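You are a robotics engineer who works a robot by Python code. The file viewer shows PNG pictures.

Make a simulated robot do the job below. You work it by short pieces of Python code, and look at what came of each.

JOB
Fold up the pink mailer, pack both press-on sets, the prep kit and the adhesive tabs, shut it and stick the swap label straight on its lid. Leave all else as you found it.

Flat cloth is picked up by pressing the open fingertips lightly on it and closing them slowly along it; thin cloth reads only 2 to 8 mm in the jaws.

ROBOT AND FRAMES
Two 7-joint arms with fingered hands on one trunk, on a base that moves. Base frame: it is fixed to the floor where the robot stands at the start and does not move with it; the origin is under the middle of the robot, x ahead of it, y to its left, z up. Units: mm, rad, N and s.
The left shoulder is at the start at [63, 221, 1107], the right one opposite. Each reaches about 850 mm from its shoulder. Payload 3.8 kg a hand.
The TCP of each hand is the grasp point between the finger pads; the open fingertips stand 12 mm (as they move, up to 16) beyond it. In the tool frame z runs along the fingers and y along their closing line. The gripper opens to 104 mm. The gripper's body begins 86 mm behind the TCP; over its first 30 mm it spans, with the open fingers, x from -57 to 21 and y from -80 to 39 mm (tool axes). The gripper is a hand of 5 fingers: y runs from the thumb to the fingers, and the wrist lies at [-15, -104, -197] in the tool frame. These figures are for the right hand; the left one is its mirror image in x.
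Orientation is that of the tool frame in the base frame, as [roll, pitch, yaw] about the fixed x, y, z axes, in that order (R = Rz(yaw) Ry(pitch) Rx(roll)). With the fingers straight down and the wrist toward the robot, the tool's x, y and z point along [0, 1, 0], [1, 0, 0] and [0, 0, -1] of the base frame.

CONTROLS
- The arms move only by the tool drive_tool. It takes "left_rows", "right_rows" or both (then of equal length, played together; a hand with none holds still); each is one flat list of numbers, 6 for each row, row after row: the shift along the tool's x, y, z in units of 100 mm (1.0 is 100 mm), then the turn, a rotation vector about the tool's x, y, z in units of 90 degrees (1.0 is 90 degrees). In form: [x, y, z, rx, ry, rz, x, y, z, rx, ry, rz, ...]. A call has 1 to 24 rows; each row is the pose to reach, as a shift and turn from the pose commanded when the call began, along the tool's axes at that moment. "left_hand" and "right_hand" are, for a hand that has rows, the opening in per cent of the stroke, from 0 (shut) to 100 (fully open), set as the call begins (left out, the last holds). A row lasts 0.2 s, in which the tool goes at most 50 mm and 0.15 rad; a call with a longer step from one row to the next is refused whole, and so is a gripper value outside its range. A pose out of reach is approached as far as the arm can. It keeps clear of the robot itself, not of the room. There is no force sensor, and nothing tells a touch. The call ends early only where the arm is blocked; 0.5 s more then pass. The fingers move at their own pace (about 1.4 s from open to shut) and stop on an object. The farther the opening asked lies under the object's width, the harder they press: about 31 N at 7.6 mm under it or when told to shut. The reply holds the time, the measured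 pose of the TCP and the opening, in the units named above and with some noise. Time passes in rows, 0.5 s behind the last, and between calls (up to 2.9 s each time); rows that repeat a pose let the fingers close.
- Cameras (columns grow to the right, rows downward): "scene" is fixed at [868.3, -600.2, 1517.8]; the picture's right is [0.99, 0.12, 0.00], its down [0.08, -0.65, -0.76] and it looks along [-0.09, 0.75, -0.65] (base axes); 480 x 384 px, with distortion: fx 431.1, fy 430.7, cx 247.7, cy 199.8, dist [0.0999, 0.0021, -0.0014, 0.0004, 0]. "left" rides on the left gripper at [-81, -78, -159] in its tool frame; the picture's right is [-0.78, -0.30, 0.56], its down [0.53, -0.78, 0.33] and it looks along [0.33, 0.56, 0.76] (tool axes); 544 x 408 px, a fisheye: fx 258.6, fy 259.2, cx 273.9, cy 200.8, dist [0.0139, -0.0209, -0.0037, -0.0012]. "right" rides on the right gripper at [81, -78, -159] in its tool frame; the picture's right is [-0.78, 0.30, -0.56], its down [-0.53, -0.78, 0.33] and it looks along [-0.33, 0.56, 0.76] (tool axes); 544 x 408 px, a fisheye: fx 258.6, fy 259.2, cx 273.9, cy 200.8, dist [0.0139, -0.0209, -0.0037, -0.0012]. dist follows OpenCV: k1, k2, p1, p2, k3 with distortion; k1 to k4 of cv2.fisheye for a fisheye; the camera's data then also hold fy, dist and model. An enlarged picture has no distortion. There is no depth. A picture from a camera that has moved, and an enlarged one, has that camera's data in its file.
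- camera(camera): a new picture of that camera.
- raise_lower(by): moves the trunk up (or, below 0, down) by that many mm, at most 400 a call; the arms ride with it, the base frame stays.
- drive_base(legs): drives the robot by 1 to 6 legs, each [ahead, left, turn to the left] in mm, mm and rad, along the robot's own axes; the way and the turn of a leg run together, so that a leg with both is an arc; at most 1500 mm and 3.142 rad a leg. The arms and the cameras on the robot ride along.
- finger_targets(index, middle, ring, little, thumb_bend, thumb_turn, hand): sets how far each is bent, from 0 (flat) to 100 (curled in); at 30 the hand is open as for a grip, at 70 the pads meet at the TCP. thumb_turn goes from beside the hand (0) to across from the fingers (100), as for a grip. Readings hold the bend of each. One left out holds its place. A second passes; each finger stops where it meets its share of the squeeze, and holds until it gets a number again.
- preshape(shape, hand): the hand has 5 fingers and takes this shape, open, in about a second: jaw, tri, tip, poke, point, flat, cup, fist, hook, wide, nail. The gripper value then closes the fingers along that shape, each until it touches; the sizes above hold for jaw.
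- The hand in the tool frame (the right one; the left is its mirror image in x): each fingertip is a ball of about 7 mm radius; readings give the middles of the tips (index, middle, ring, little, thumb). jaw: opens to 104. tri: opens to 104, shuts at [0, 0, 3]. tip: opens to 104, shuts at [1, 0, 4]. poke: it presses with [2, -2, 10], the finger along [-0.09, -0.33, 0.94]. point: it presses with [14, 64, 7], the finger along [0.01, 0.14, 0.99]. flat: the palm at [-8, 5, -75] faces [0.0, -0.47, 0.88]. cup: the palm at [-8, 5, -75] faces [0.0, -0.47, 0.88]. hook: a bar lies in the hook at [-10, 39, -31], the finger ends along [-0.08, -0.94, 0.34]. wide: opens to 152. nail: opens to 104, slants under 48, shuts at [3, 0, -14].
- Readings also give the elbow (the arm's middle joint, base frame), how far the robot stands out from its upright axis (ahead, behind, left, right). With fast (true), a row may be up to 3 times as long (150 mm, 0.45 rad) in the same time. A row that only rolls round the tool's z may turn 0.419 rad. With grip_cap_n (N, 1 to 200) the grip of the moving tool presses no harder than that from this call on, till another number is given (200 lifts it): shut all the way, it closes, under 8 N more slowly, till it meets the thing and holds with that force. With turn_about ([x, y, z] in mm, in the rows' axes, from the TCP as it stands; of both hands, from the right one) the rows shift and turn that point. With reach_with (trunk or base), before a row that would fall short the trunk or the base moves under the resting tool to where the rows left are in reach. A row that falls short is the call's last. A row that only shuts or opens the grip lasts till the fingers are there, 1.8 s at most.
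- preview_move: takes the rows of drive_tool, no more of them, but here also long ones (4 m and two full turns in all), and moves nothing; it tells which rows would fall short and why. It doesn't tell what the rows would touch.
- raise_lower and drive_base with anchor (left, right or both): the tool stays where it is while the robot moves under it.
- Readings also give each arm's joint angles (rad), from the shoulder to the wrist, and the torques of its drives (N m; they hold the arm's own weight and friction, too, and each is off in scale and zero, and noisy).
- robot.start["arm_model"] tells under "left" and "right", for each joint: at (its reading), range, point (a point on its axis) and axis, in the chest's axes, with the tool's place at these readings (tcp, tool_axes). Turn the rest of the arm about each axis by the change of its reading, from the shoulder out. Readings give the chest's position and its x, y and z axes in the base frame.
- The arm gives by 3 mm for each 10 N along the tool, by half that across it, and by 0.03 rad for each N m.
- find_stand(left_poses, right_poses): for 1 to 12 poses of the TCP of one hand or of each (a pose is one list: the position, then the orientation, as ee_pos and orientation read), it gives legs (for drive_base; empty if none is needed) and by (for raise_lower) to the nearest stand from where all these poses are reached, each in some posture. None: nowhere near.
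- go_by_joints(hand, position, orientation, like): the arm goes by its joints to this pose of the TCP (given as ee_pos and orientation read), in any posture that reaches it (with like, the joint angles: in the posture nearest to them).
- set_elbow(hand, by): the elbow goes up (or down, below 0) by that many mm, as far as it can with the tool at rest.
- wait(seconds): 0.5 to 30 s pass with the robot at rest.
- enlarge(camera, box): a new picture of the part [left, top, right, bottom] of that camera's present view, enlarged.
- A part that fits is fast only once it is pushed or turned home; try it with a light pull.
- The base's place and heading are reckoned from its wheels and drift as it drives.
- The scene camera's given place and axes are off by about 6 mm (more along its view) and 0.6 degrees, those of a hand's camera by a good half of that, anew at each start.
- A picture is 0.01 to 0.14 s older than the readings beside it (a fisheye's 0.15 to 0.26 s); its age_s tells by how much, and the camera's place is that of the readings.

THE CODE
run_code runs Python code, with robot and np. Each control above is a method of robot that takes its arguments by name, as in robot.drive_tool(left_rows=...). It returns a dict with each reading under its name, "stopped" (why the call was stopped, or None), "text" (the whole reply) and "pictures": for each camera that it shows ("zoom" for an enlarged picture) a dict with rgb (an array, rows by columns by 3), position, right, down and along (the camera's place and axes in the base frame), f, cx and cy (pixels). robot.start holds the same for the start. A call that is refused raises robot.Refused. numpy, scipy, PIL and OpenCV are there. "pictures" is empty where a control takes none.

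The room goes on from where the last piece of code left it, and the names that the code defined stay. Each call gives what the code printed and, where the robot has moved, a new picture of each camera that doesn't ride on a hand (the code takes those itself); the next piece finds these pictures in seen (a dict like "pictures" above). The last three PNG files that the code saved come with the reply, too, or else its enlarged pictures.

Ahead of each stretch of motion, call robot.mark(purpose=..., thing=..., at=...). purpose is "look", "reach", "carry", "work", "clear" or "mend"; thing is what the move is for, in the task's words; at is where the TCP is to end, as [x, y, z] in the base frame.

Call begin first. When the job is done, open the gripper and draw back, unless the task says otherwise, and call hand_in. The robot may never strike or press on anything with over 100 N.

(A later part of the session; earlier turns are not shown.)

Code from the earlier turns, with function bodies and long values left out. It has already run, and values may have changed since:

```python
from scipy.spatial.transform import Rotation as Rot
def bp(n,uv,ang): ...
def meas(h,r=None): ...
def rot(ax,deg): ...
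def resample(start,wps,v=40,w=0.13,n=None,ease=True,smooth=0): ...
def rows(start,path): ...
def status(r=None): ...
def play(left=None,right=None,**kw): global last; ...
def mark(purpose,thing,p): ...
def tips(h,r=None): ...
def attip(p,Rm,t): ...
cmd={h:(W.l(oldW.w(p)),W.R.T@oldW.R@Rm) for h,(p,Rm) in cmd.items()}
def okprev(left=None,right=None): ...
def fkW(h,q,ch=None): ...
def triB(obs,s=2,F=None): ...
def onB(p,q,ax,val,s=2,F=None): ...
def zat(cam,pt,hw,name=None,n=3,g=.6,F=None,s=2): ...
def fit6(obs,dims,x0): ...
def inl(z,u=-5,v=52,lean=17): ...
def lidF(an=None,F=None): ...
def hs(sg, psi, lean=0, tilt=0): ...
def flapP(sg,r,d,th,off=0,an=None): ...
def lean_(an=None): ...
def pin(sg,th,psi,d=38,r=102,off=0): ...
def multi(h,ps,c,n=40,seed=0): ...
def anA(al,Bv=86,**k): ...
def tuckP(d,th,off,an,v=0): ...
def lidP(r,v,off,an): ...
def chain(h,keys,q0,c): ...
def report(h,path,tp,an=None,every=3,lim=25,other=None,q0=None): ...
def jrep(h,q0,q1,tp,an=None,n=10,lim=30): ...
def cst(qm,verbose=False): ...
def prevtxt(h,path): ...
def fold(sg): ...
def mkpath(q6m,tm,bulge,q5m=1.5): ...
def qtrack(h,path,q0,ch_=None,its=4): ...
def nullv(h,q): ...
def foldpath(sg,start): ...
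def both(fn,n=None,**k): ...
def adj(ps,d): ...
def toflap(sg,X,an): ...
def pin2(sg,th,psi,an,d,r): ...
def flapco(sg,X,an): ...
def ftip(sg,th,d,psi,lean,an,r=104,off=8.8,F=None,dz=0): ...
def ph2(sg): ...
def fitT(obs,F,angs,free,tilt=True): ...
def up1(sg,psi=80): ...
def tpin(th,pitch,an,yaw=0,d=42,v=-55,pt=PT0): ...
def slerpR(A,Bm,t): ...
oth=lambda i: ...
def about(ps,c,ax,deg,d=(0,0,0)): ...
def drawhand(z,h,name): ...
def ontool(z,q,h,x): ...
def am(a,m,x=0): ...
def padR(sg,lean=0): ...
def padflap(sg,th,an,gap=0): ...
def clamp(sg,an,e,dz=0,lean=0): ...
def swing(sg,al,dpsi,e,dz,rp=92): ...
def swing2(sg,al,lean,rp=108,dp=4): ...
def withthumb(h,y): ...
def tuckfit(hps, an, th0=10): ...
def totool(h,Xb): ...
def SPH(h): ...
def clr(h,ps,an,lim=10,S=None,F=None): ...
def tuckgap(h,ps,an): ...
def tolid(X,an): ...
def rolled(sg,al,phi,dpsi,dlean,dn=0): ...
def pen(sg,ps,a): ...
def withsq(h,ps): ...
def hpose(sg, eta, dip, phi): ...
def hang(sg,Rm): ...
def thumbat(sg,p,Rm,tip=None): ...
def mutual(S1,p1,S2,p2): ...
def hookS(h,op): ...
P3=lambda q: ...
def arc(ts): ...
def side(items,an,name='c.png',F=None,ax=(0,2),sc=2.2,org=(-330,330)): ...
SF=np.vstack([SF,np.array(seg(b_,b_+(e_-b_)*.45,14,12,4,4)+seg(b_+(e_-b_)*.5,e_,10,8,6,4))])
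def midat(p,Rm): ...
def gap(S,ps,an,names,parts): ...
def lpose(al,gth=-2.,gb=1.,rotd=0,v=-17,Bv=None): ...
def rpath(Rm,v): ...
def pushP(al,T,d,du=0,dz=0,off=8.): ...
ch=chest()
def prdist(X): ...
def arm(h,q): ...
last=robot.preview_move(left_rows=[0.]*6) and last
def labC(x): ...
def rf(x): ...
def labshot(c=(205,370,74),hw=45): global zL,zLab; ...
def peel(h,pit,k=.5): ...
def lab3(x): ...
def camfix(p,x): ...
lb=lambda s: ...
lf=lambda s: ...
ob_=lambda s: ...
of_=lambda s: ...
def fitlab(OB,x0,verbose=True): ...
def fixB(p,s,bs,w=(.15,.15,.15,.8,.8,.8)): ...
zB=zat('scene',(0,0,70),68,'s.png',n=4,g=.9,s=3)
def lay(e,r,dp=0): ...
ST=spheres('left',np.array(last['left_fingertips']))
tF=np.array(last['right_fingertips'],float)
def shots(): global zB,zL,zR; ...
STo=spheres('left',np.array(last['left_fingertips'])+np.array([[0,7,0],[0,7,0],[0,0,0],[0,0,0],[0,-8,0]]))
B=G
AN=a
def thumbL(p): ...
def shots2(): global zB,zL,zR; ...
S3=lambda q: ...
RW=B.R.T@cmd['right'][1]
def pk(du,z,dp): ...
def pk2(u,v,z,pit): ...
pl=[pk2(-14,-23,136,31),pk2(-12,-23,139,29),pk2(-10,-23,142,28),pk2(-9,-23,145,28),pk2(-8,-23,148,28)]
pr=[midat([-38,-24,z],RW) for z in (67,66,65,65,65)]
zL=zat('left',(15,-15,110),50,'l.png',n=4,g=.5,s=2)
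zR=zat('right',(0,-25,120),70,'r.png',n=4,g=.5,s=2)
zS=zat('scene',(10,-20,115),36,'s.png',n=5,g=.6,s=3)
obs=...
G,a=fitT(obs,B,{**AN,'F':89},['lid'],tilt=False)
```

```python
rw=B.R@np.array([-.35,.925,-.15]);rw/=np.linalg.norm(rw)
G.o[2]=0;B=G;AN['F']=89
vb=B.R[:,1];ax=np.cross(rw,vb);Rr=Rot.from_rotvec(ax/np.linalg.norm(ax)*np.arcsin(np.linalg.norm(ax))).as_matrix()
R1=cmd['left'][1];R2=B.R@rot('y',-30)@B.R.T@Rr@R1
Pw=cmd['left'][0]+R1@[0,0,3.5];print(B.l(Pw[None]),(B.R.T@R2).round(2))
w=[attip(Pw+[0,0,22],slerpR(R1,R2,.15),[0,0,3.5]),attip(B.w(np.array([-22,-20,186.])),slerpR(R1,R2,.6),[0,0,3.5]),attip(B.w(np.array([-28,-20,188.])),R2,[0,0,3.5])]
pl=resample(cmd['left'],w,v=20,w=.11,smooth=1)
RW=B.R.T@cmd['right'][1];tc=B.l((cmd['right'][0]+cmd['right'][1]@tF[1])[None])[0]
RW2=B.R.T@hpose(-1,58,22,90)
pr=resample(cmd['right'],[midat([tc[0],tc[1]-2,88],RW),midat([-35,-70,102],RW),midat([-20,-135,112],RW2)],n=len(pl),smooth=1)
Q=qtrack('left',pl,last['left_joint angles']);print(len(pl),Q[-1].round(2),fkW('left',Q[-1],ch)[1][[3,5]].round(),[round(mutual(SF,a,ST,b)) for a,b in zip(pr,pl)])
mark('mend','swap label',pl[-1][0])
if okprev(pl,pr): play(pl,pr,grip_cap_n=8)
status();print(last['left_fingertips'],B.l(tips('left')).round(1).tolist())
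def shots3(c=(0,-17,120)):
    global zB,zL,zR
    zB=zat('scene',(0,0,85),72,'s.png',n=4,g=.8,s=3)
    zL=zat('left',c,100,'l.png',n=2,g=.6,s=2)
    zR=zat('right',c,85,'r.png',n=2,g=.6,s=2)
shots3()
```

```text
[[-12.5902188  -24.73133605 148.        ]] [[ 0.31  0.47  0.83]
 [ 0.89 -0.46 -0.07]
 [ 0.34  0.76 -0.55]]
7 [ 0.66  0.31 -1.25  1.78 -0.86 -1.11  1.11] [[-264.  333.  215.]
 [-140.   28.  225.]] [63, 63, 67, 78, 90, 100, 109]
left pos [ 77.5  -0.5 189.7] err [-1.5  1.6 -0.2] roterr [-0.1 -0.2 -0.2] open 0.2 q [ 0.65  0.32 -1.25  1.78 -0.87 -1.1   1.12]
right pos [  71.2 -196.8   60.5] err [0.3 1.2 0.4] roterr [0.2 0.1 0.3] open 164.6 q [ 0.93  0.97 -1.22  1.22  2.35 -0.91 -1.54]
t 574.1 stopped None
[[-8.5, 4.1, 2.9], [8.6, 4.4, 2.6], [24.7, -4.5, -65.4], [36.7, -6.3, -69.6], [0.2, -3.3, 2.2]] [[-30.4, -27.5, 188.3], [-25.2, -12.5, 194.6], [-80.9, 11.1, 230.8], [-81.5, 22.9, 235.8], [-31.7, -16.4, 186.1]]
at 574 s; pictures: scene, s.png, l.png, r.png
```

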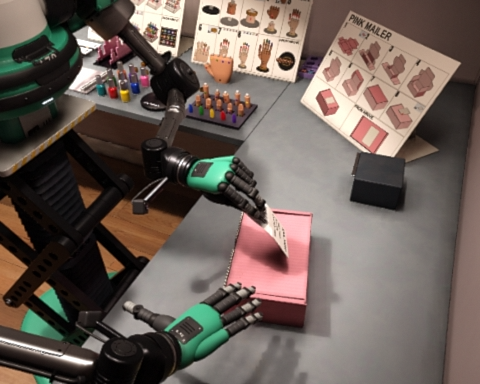

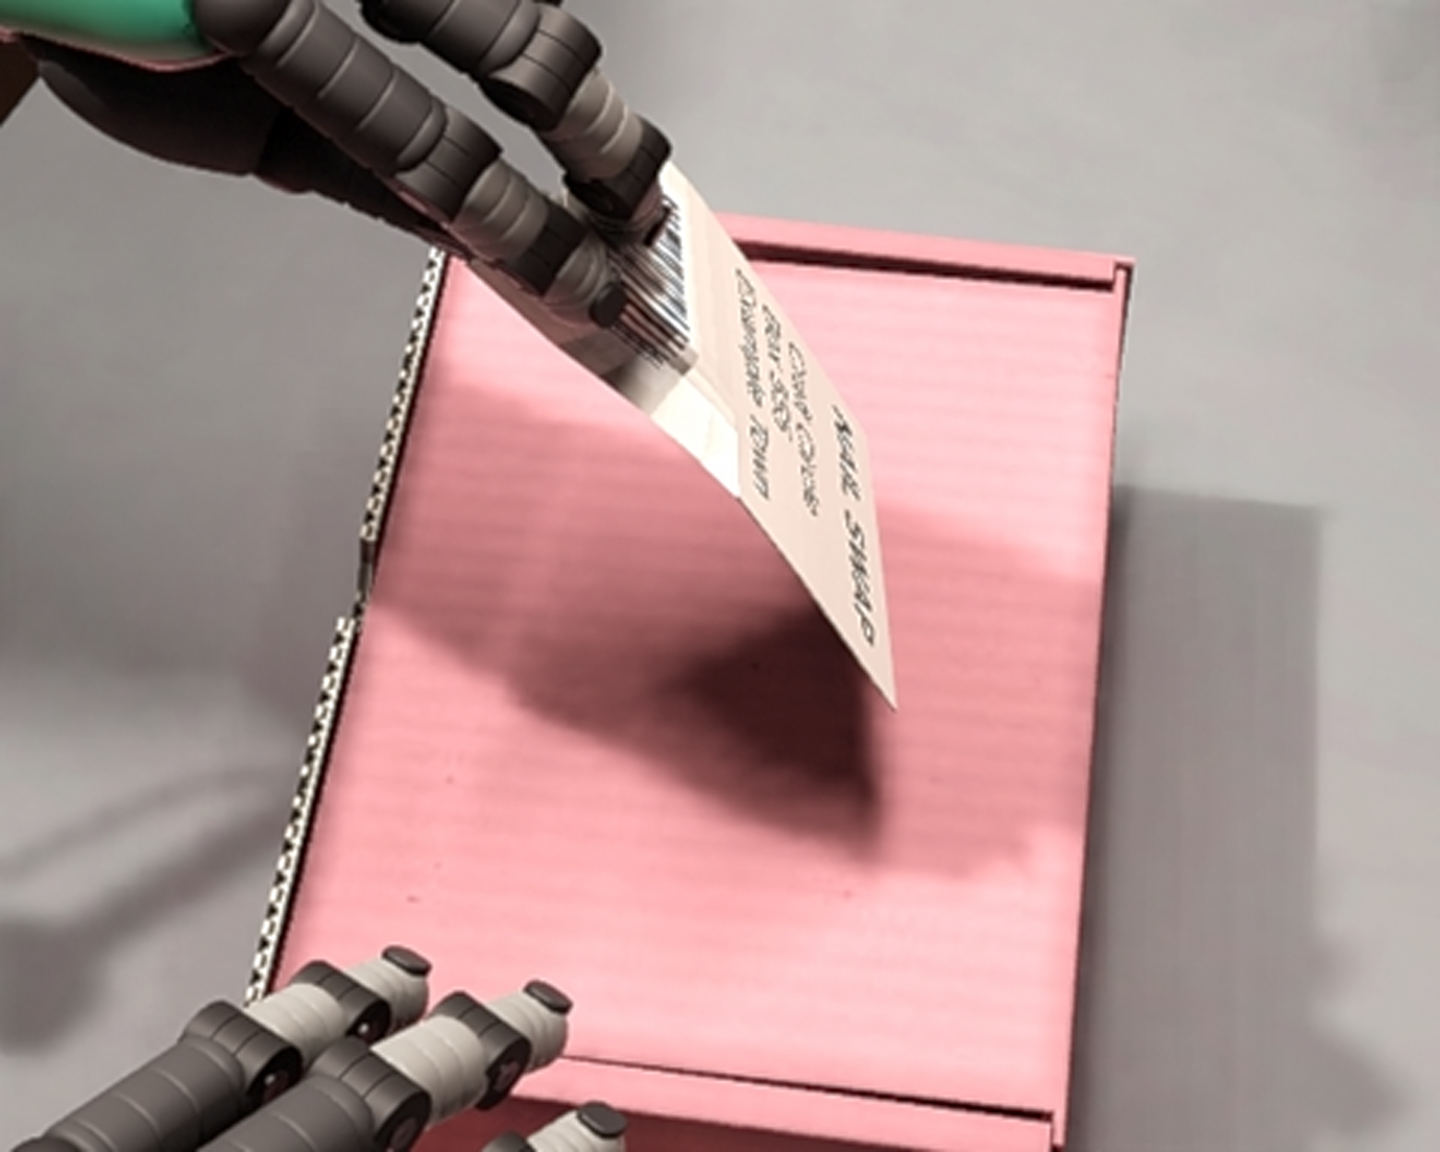

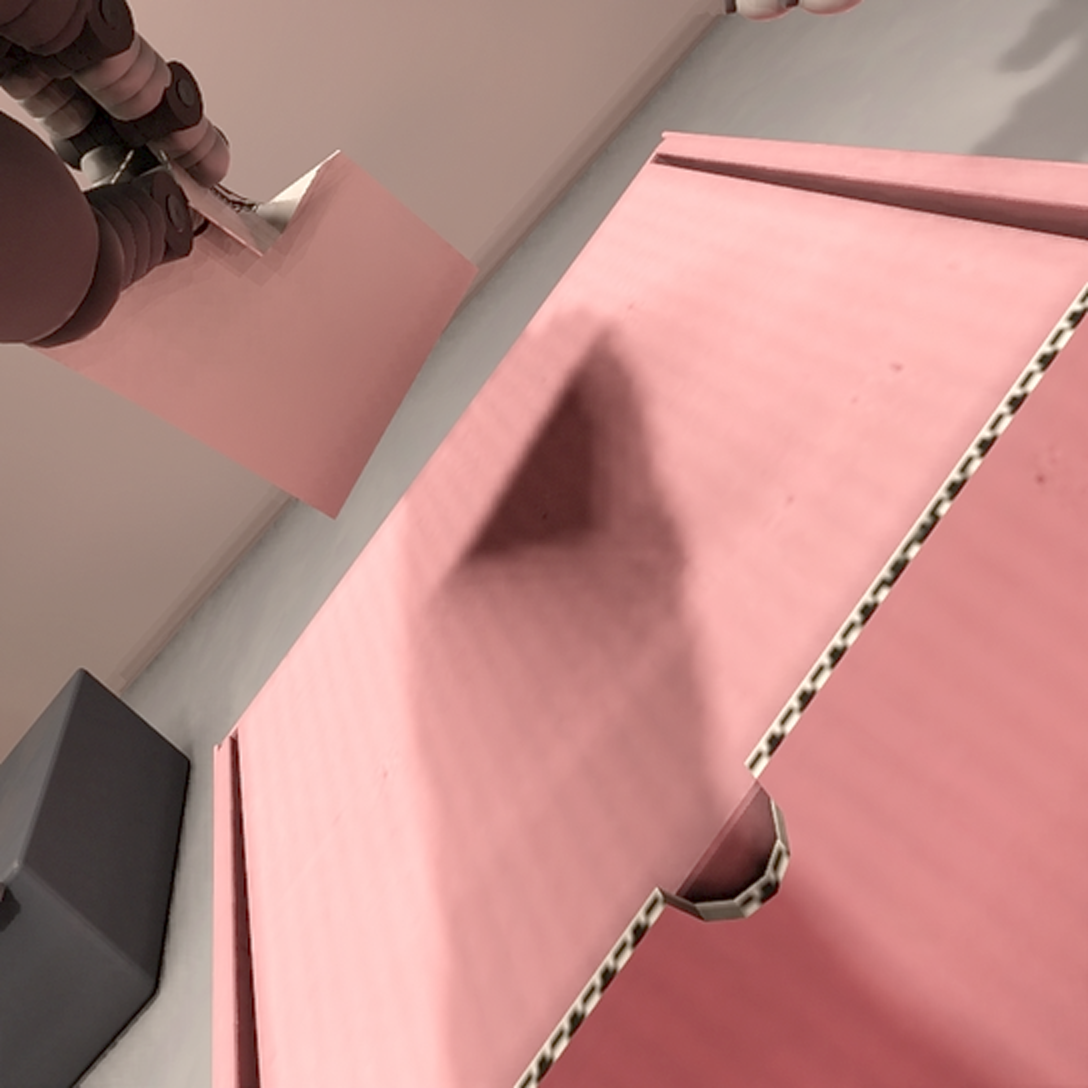

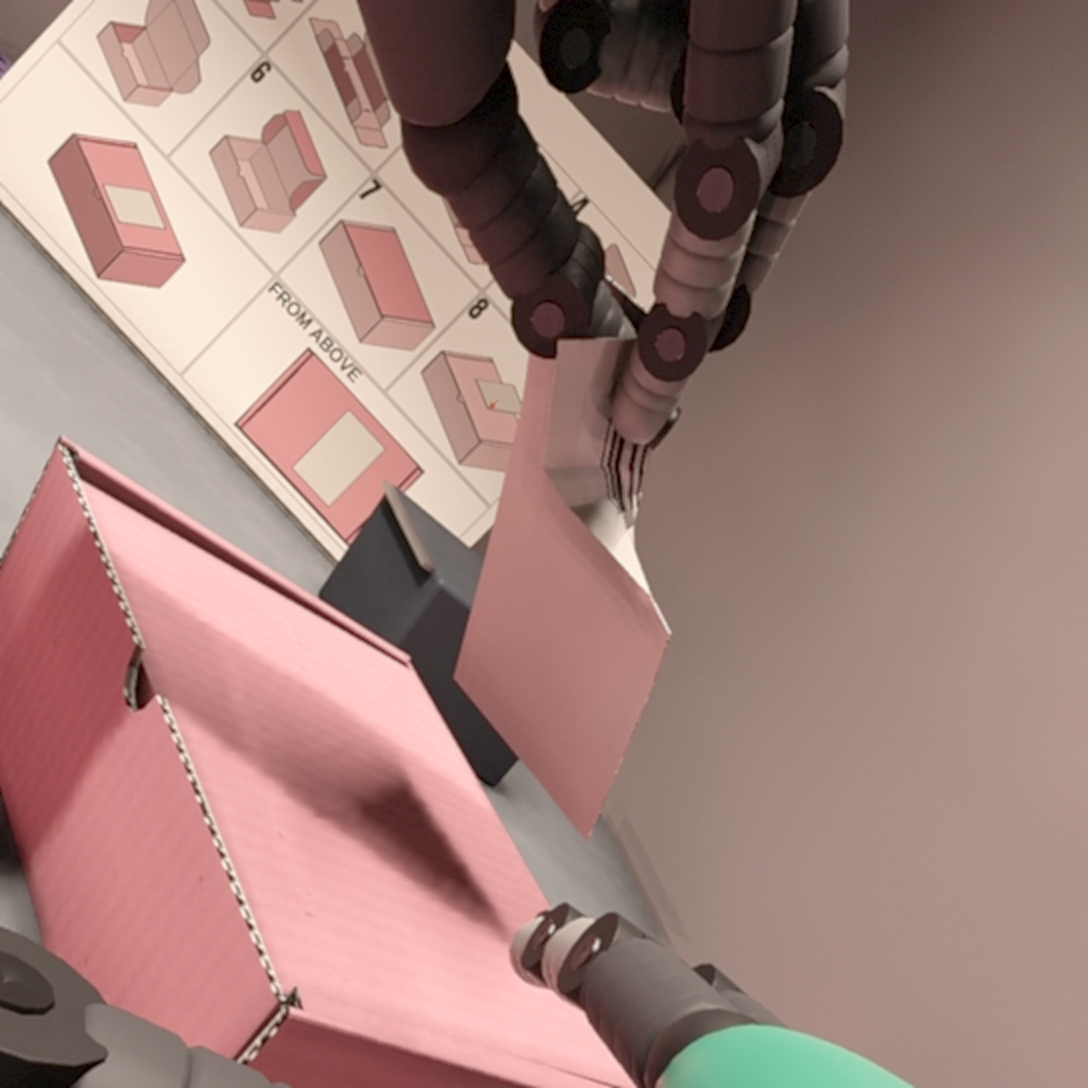

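```python
AN['lid']=180-AN['B']+2.6;AN['F']=89.5
notch=bp('F',(-147.5,0,-.9),AN)
cS=fixB(zB,3,[(lb(1),(1113,291)),(ob_(1),(1134,258)),(lb(-1),(1054,1114)),(notch,(358,578))])
cR=fixB(zR,2,[(lb(1),(412,665)),(of_(1),(62,436)),(of_(-1),(290,1012)),(notch,(150,672))])
cL=fixB(zL,2,[(lb(-1),(653,161)),(ob_(-1),(665,133)),(lb(1),(239,737)),(ob_(1),(213,746)),(notch,(705,833))])
fr,r1=triB([(cS,S3((896,711))),(cL,(479,268)),(cR,(589,837))]);fl,r2=triB([(cS,S3((866,427))),(cL,(335,519)),(cR,(453,677))]);h1,r3=triB([(cS,S3((738,497))),(cL,(339,151)),(cR,(671,633))])
print(fr,r1,fl,r2,h1,r3);d=fl-fr;print(np.linalg.norm(d),'yaw',np.degrees(-np.arctan2(d[0],d[1])),'roll',np.degrees(np.arcsin(d[2]/np.linalg.norm(d))))
print('wing',triB([(cS,S3((466,262))),(cR,(558,338))]),triB([(cL,(262,256)),(cR,(546,468))]))
```

```text
cam [-2.6  3.   1.1 -0.2 -0.2  0. ] [0.3 0.4 0.7 0.6]
cam [-4.8 -1.9  3.5  0.   0.2 -0.8] [0.5 0.3 0.1 0.3]
cam [-1.   1.  -0.7 -0.  -0.3 -0.5] [1.8 1.6 4.  3.7 0.2]
[ 35.7 -48.9 109.5] [0.4 0.6 0.7] [ 23.3  26.6 105.1] [1.4 0.5 1. ] [  4.  -50.5 162.7] [0.8 0.5 0.7]
76.63791489856702 yaw 9.32690054901615 roll -3.291323016378334
wing (array([-49.9, -23.2, 187.1]), array([0.2, 0.2])) (array([-31.9, -22.3, 167.4]), array([0.6, 0.6]))
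at 574 s; pictures: none, as the robot has not moved
```

```python
E=(fr+fl)/2;ml=meas('left');Et=ml[1].T@(B.w(E)-ml[0])
rw=B.R@(d/np.linalg.norm(d));vb=B.R[:,1];ax=np.cross(rw,vb);Rr=Rot.from_rotvec(ax/np.linalg.norm(ax)*np.arcsin(np.linalg.norm(ax))).as_matrix()
Rn=Rr@ml[1]
a0=attip(B.w(np.array([52,-17.5,88.])),Rn,Et);a1=attip(B.w(np.array([57,-17.5,75.5])),Rn,Et)
P1=B.l((a1[0]+Rn@[0,0,3.5])[None])[0];Ec=np.array([57,P1[1],75.5]);dd=Ec-P1;rad=np.hypot(dd[0],dd[2]);el=np.degrees(np.arctan2(-dd[2],dd[0]));print(P1,rad,el)
def lay(e,r,dp=0): return attip(B.w(Ec+r*np.array([-np.cos(np.radians(e)),0,np.sin(np.radians(e))])),B.R@rot('y',dp)@B.R.T@Rn,[0,0,3.5])
pl=resample(cmd['left'],[a0,a1],v=16,w=.08,ease=False)+resample(a1,[lay(45,rad+1,-2),lay(35,rad+1,-4),lay(25,rad,-4)],v=12)
for p in pl: print(B.l((p[0]+p[1]@[0,0,3.5])[None])[0].round(1),clr('left',p,AN,25,ST))
wl=ml[1].T@(B.w(np.array([-31.9,-22.3,167.4]))-ml[0]);print('wing low at end',B.l((pl[-1][0]+pl[-1][1]@wl)[None]).round())
Q=qtrack('left',pl,last['left_joint angles']);print(Q[-1].round(2),fkW('left',Q[-1],ch)[1][[3,5]].round(),round(mutual(SF,cmd['right'],ST,pl[-1])),okprev(pl))
```

```text
[ -2.40612277 -19.53348411 155.72426711] 99.82494906463968 53.48002769717688
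[-20.9 -19.8 181.2] 
[-13.7 -19.7 174.3] 
[ -6.9 -19.5 167. ] 
[ -2.4 -19.5 155.7] 
[ -7.7 -19.5 151.7] 
[-16.8 -19.5 143.8] 
[-24.7 -19.5 134.4] 
[-30.4 -19.5 123.7] 
[-33.5 -19.5 117.7] 
wing low at end [[-35. -22.  97.]]
[ 0.62  0.39 -1.33  1.64 -1.1  -0.9   1.34] [[-279.  352.  210.]
 [-139.   61.  145.]] 84 True
at 574 s; pictures: scene
```

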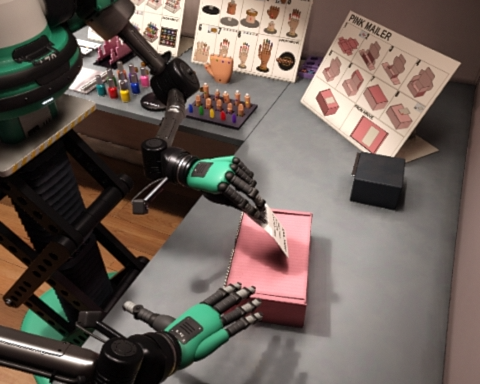

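```python
pl=resample(cmd['left'],[a0,a1],v=16,w=.08,ease=False)+resample(a1,[lay(45,rad+1,-2),lay(35,rad+1,-4),lay(21.5,rad-1,-4)],v=12)
print(B.l((pl[-1][0]+pl[-1][1]@[0,0,3.5])[None])[0].round(1),clr('left',pl[-1],AN,25,ST))
mark('mend','swap label',pl[-1][0])
if okprev(pl): play(pl)
status();print(last['left_fingertips'],B.l(tips('left')).round(1).tolist())
shots3((0,-17,85))
```

```text
[-34.9 -19.5 111.7] F/thu:23 lid/thu:24
left pos [ 72.   -3.5 114.4] err [-0.1 -0.7  0.9] roterr [-0.1  0.  -0.2] open 0.2 q [ 0.61  0.38 -1.33  1.62 -1.13 -0.9   1.37]
right pos [  71.5 -196.5   60.5] err [0.7 1.5 0.4] roterr [0.2 0.1 0.3] open 164.6 q [ 0.93  0.97 -1.22  1.21  2.35 -0.9  -1.54]
t 576.5 stopped None
[[-8.5, 4.1, 2.9], [8.9, 5.1, 2.9], [24.7, -4.5, -65.4], [36.7, -6.3, -69.6], [0.2, -3.3, 2.2]] [[-38.0, -29.3, 112.5], [-30.3, -15.9, 120.6], [-84.6, 14.7, 154.1], [-83.6, 26.1, 159.9], [-37.3, -18.0, 110.9]]
at 577 s; pictures: scene, s.png, l.png, r.png
```

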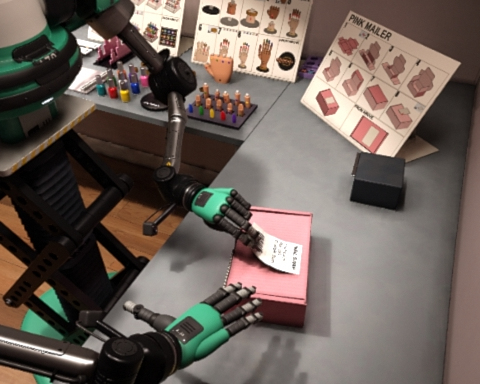

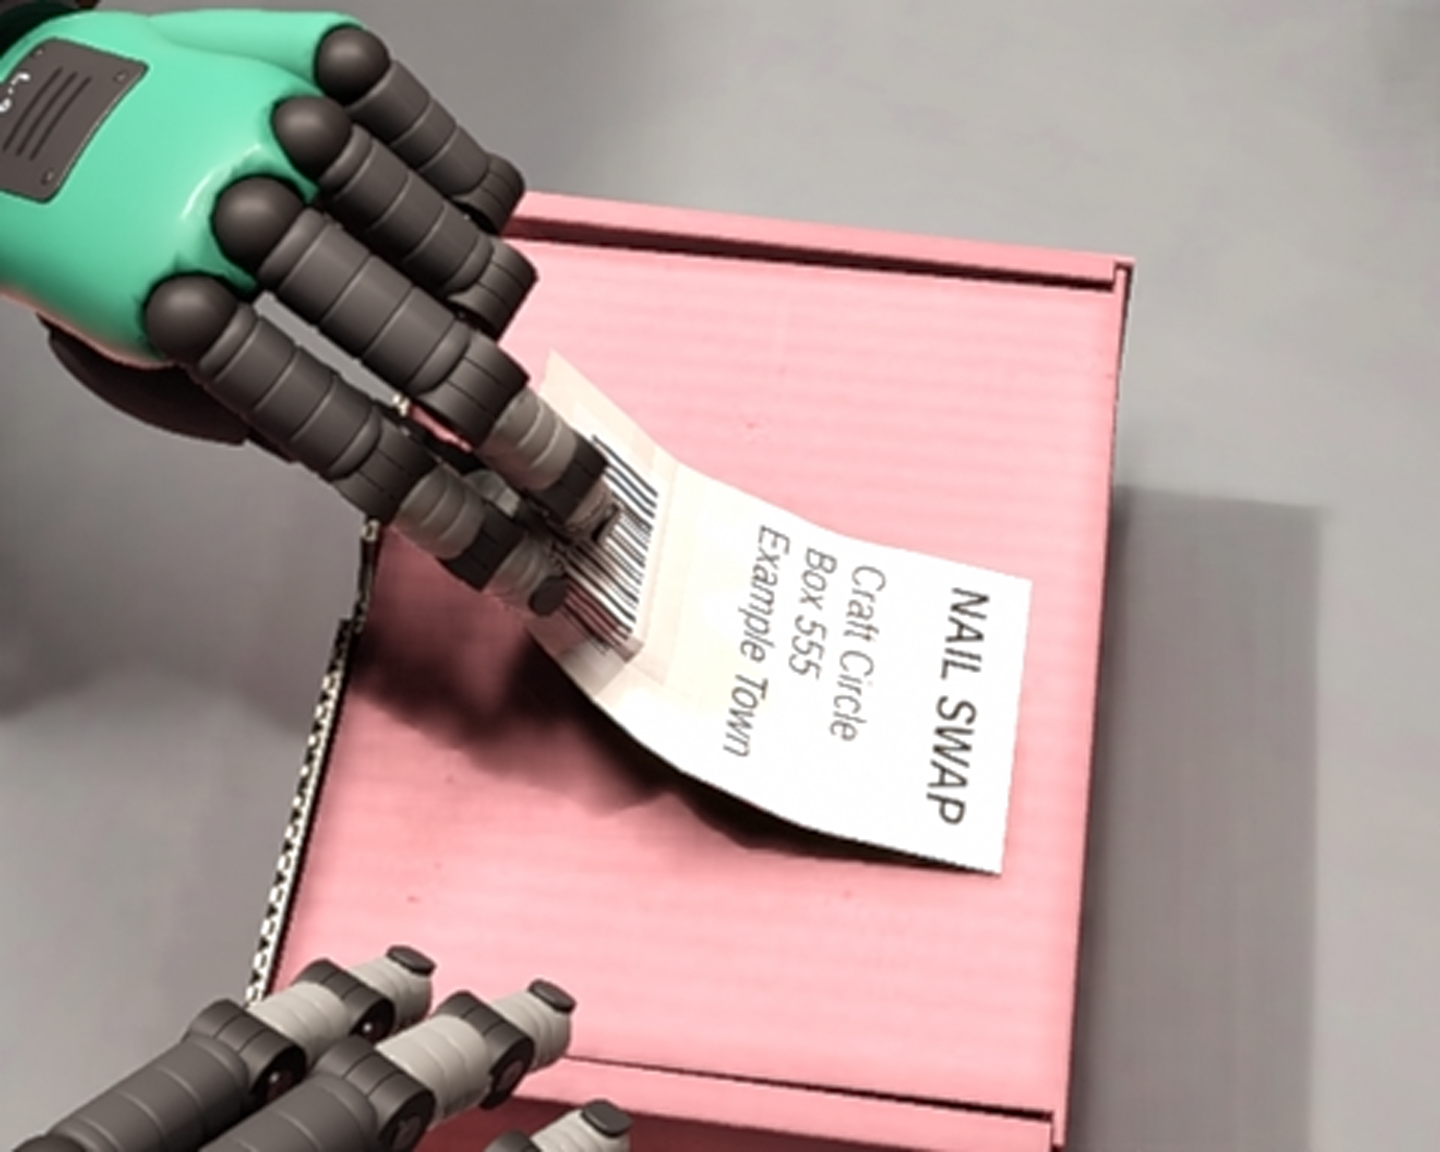

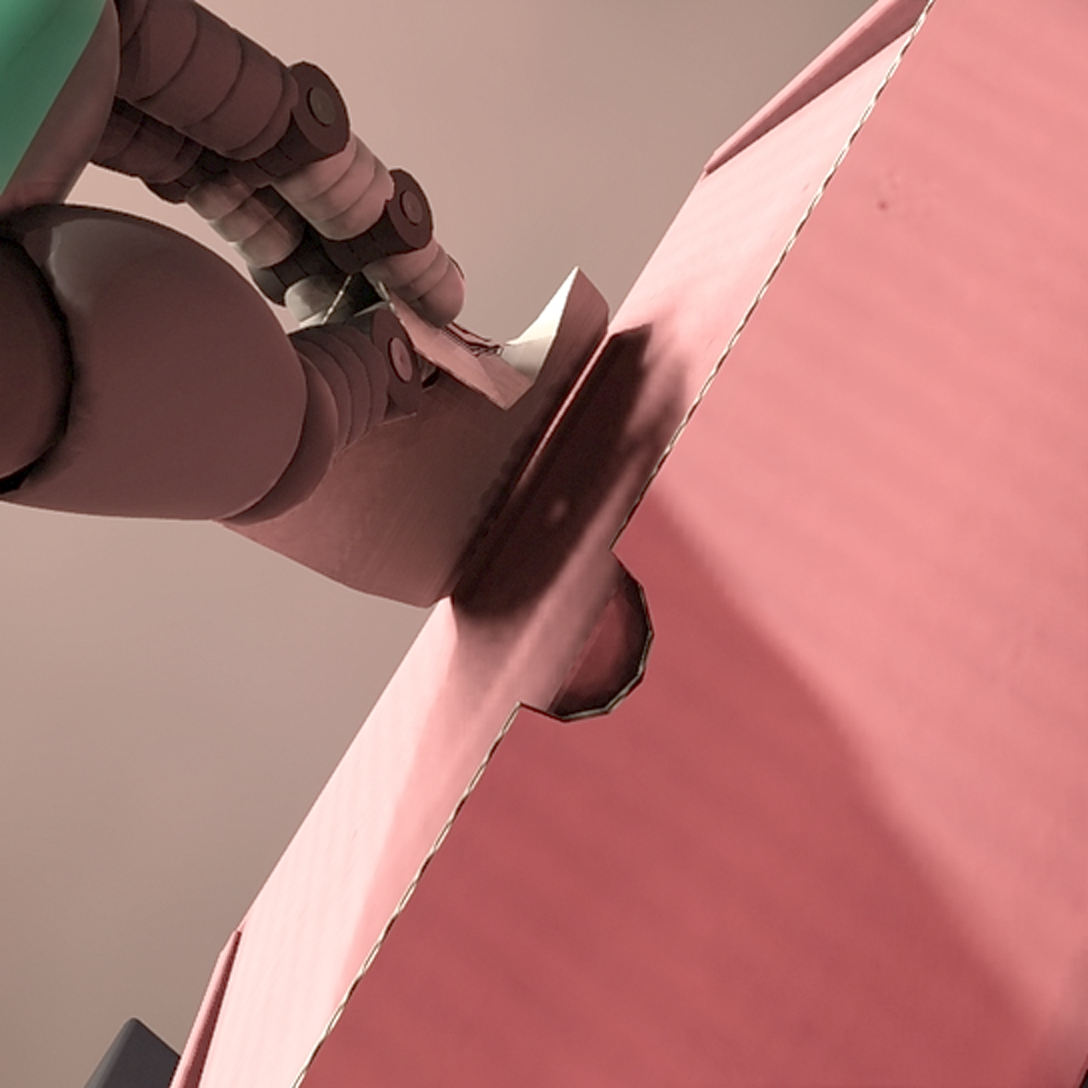

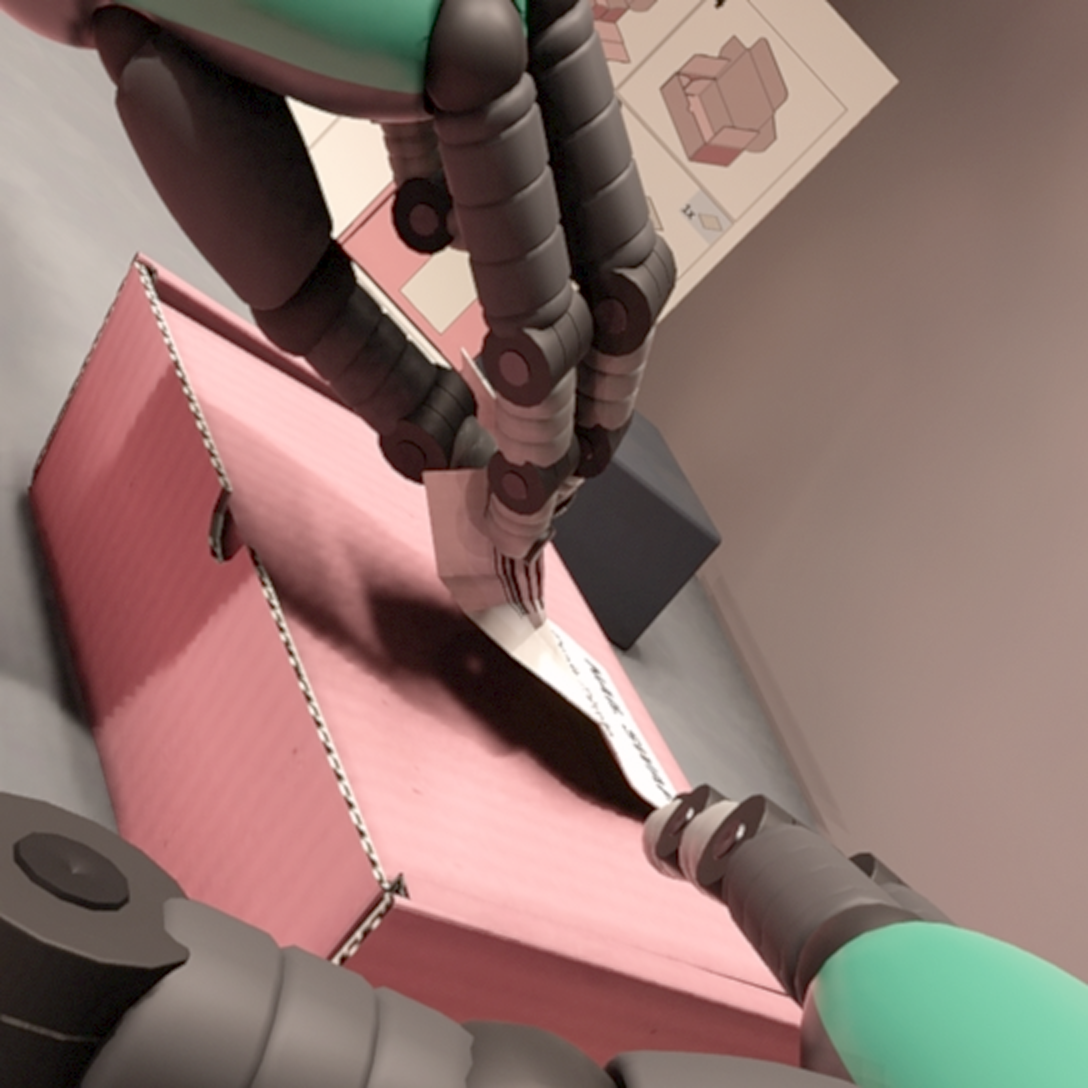

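```python
import inspect
status()
```

```text
left pos [ 72.   -3.5 114.4] err [-0.1 -0.7  0.9] roterr [-0.1  0.  -0.2] open 0.2 q [ 0.61  0.38 -1.33  1.62 -1.13 -0.9   1.37]
right pos [  71.5 -196.5   60.5] err [0.7 1.5 0.4] roterr [0.2 0.1 0.3] open 164.6 q [ 0.93  0.97 -1.22  1.21  2.35 -0.9  -1.54]
t 576.5 stopped None
at 577 s; pictures: none, as the robot has not moved
```

```python
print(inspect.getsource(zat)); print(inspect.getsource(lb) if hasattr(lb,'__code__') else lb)
shots3((0,-17,90))
```

```text
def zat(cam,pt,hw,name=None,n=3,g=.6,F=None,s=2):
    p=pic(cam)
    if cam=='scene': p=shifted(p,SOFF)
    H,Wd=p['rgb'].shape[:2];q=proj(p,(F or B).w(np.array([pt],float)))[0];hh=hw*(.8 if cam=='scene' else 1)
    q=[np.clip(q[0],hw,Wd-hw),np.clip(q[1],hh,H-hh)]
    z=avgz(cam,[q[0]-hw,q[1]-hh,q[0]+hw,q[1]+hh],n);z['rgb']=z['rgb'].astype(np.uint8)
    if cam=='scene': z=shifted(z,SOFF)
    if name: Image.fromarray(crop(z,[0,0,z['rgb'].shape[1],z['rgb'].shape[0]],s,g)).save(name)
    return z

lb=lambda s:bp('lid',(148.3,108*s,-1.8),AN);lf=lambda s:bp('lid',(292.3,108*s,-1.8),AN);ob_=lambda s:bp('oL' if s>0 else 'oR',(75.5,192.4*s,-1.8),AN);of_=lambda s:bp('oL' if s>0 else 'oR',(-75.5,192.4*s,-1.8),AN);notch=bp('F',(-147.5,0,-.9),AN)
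at 577 s; pictures: s.png, l.png, r.png
```

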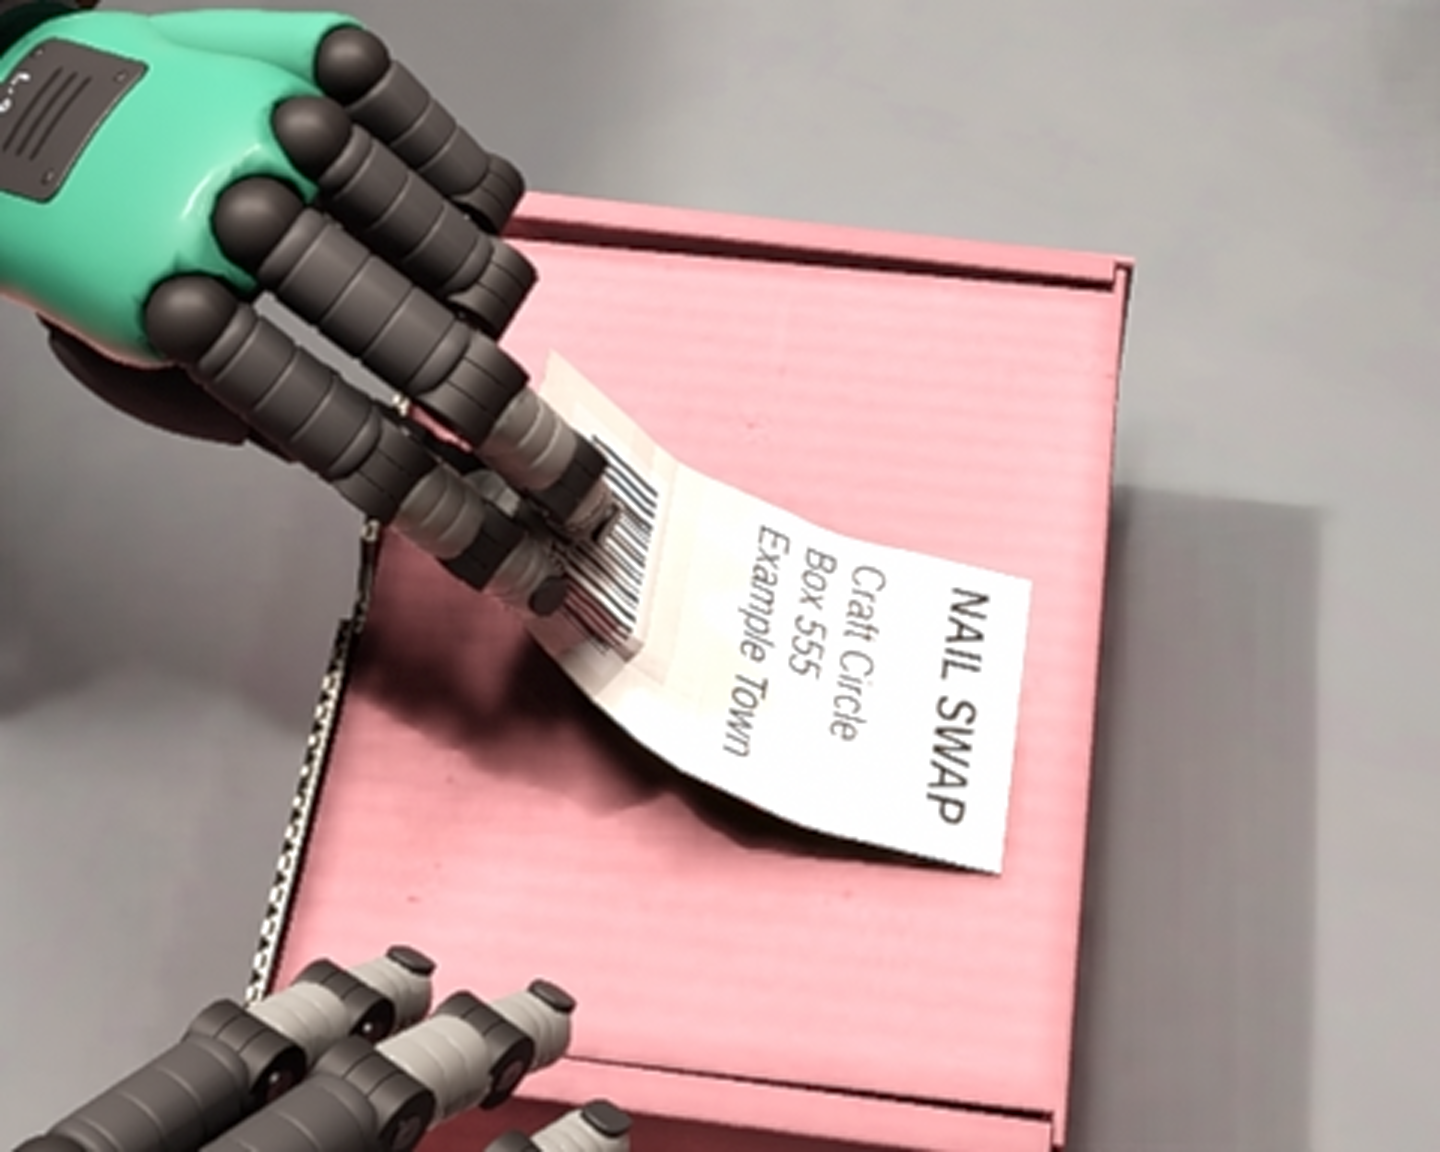

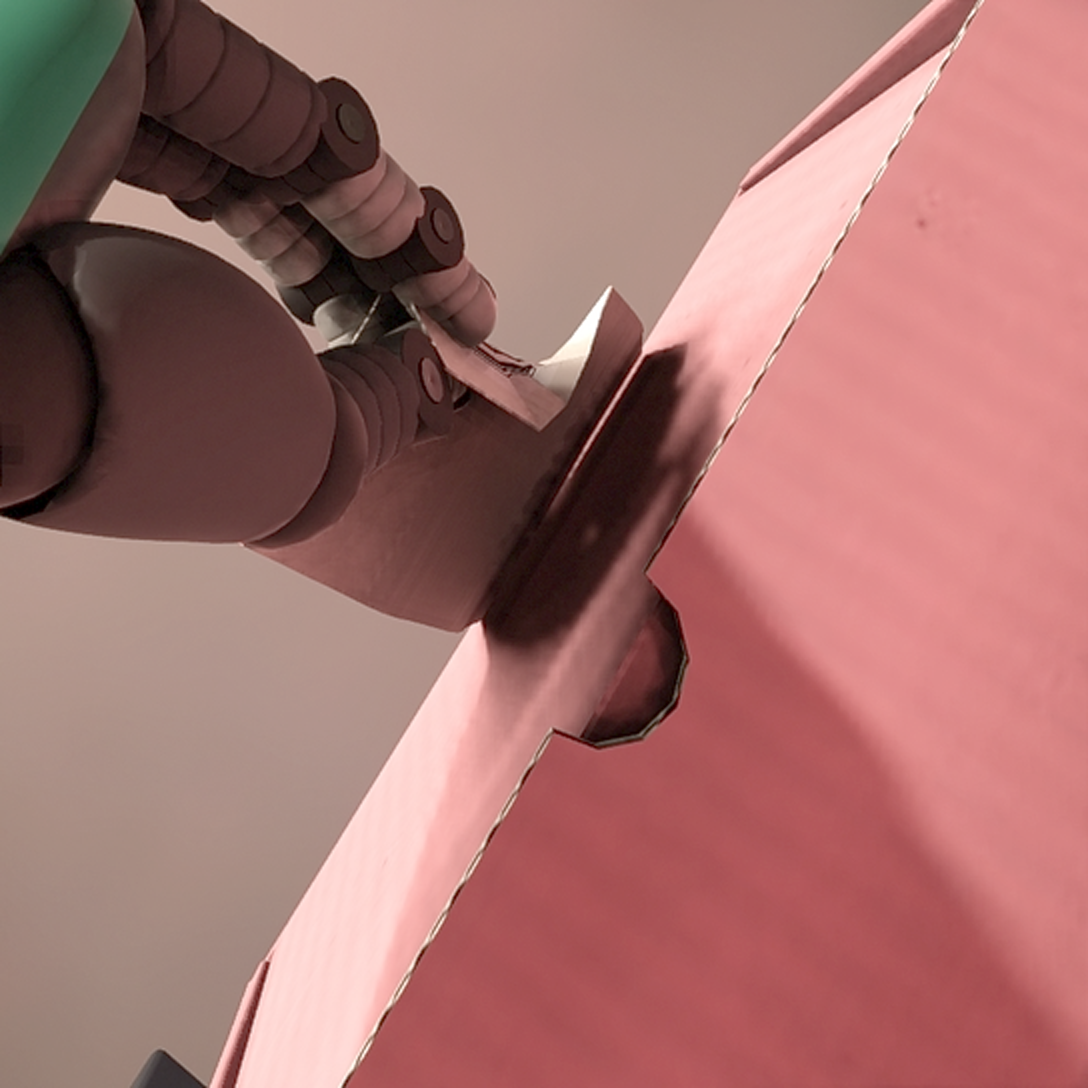

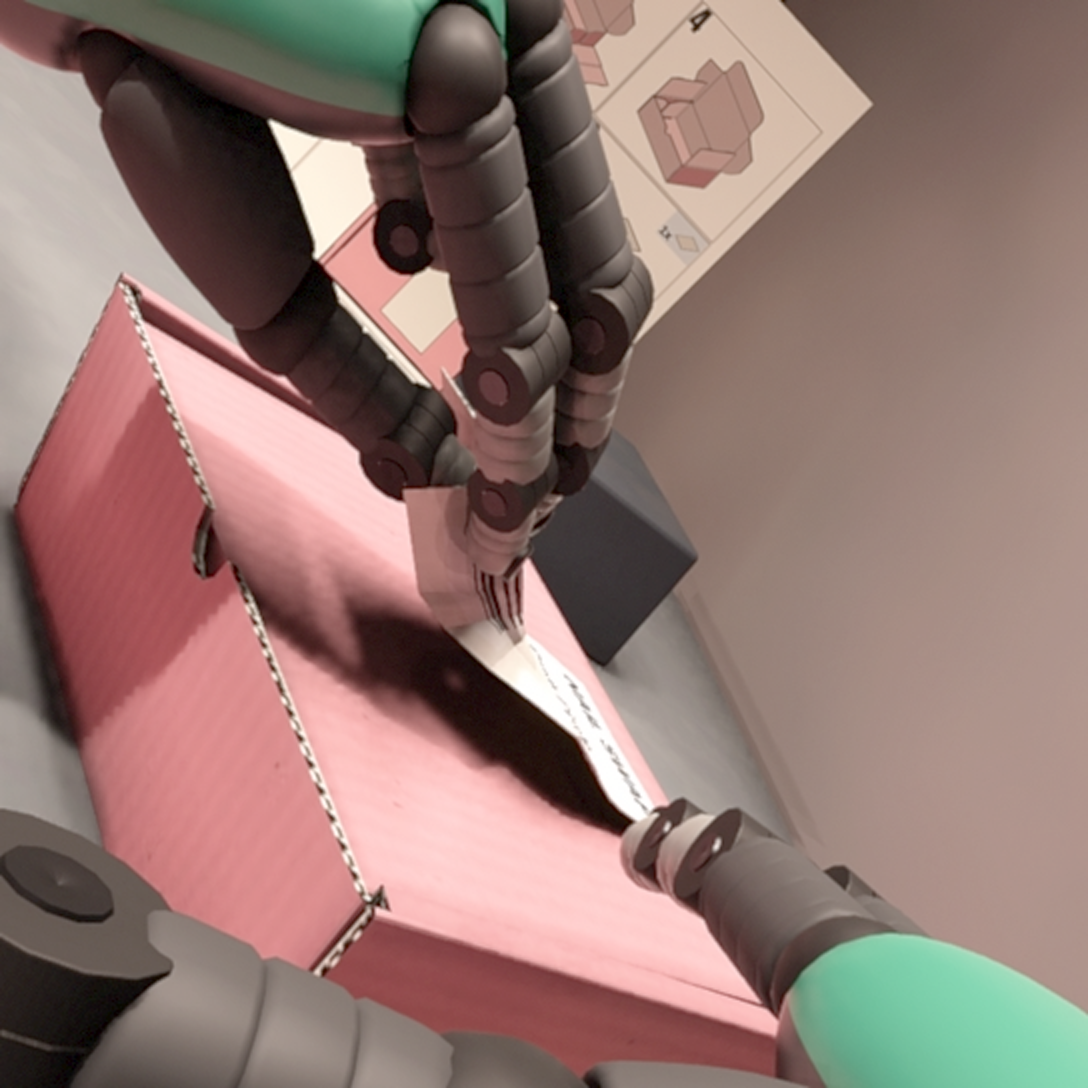

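```python
cS=fixB(zB,3,[(lb(1),(1113,291)),(ob_(1),(1134,258)),(lb(-1),(1054,1114))])
a=onB(cS,(1001,874),2,75.3,3);b=onB(cS,(1032,581),2,75.3,3);print(a,b,np.degrees(np.arctan2(a[0]-b[0],b[1]-a[1])),np.linalg.norm(a-b))
print(onB(cS,(1113,291),2,75.4,3),onB(cS,(1054,1114),2,75.4,3))
print('lid edges', onB(cS,(540,240),2,71,3), onB(cS,(575,1057),2,72,3))
print(B.l(tips('left')).round(1)); print(B.l(tips('right')).round(1))
print(RW2.round(2), tF)
```

```text
cam [-1.   4.2 -0.7 -0.2  0.  -0.1] [0.1 0.4 0.4]
[ 58.4 -55.4  75.3] [59.5 20.4 75.3] -0.8314107356129735 75.80798111017072
[ 71.5 108.1  75.4] [  71.5 -108.4   75.4]
lid edges [-54.1 108.8  71. ] [ -15.4 -107.3   72. ]
[[-38.  -29.3 112.5]
 [-30.3 -15.9 120.6]
 [-84.6  14.7 154.1]
 [-83.6  26.1 159.9]
 [-37.3 -18.  110.9]]
[[-4.530e+01 -1.316e+02  1.130e+02]
 [-1.890e+01 -1.337e+02  1.129e+02]
 [-7.800e+00 -1.535e+02  1.087e+02]
 [ 1.000e-01 -1.860e+02  1.196e+02]
 [-2.054e+02 -2.084e+02  1.302e+02]]
[[-0.85  0.5   0.16]
 [ 0.53  0.81  0.26]
 [ 0.    0.31 -0.95]] [[ 12.1  95.9 -25.5]
 [-11.2 106.3 -20. ]
 [-32.7  97.3 -24.5]
 [-55.4  75.8 -37.5]
 [107.8 -41.6 -86.7]]
at 577 s; pictures: none, as the robot has not moved
```

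```python
Rb=B.R.T@RW2 if False else RW2
print(np.round(B.R.T@cmd['right'][1]-RW2,3))
wp=[midat([30,-95,110],RW2),midat([45,-35,103],RW2),midat([45,-8,92],RW2),midat([45,-8,78],RW2)]
path=resample(cmd['right'],wp,v=32,smooth=1)
for p in path+[midat([45,-8,69],RW2)]:
    print(B.l(p[0]+p[1]@tF[1]).round(0),round(mutual(SF,p,ST,cmd['left']),1),round(mutual(SF,p,STo,cmd['left']),1),clr('right',p,AN,8,SF))
Q=qtrack('right',path,last['right_joint angles']);print(Q[-1].round(2))
print(robot.preview_move(right_rows=rows(cmd['right'],path))['text'][:400])
```

```text
[[-0.  0.  0.]
 [ 0.  0.  0.]
 [-0.  0. -0.]]
[  -3. -121.  111.] 71.5 68.4 
[  17. -101.  110.] 58.1 54.7 
[ 33. -74. 107.] 45.2 42.2 
[ 41. -43. 102.] 34.6 31.8 
[ 44. -19.  92.] 23.3 20.8 
[45. -8. 78.] 20.3 18.8 lid/rin:-4 lid/mid:-2 lid/lit:2 lid/ind:4 B/lit:6 B/rin:6
[45. -8. 69.] 24.0 23.5 lid/mid:-8 lid/rin:-8 lid/lit:-6 lid/ind:-5 B/lit:0 sR/thu:6 B/rin:6 oR/thu:7 F/thu:7 iR/thu:7
[ 0.99  0.65 -1.31  1.09  2.22 -0.72 -1.4 ]
every row is in reach
right fingertips at the last pose, as now bent (base frame): [[864.0, -6.0, 882.0], [889.0, -10.0, 881.0], [901.0, -30.0, 878.0], [908.0, -62.0, 888.0], [701.0, -81.0, 899.0]]
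at 577 s; pictures: scene
```

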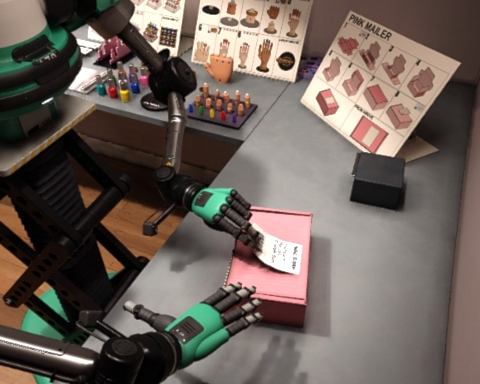

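```python
tgt=midat([44,-8,79],RW2)
wp=[midat([30,-95,110],RW2),midat([44,-35,103],RW2),midat([44,-8,93],RW2),tgt]
path=resample(cmd['right'],wp,v=28,smooth=1)
mark('work','swap label: press its far end on the lid',tgt[0])
okprev=play(right=path+[tgt]);status()
print(B.l(tips('right')).round(1))
shots3((10,-17,85))
```

```text
left pos [ 71.9  -3.3 114.5] err [-0.1 -0.5  1. ] roterr [-0.2 -0.  -0.1] open 0.2 q [ 0.61  0.38 -1.33  1.62 -1.12 -0.9   1.36]
right pos [107.8 -58.9  28.3] err [0.9 1.5 1.2] roterr [0.3 0.  0.2] open 164.6 q [ 1.01  0.65 -1.34  1.08  2.25 -0.72 -1.42]
t 578.4 stopped None
[[  19.    -4.8   80.9]
 [  45.4   -7.    80.9]
 [  57.8  -26.7   77.9]
 [  64.3  -59.3   87.6]
 [-141.3  -81.3   97.8]]
at 578 s; pictures: scene, s.png, l.png, r.png
```

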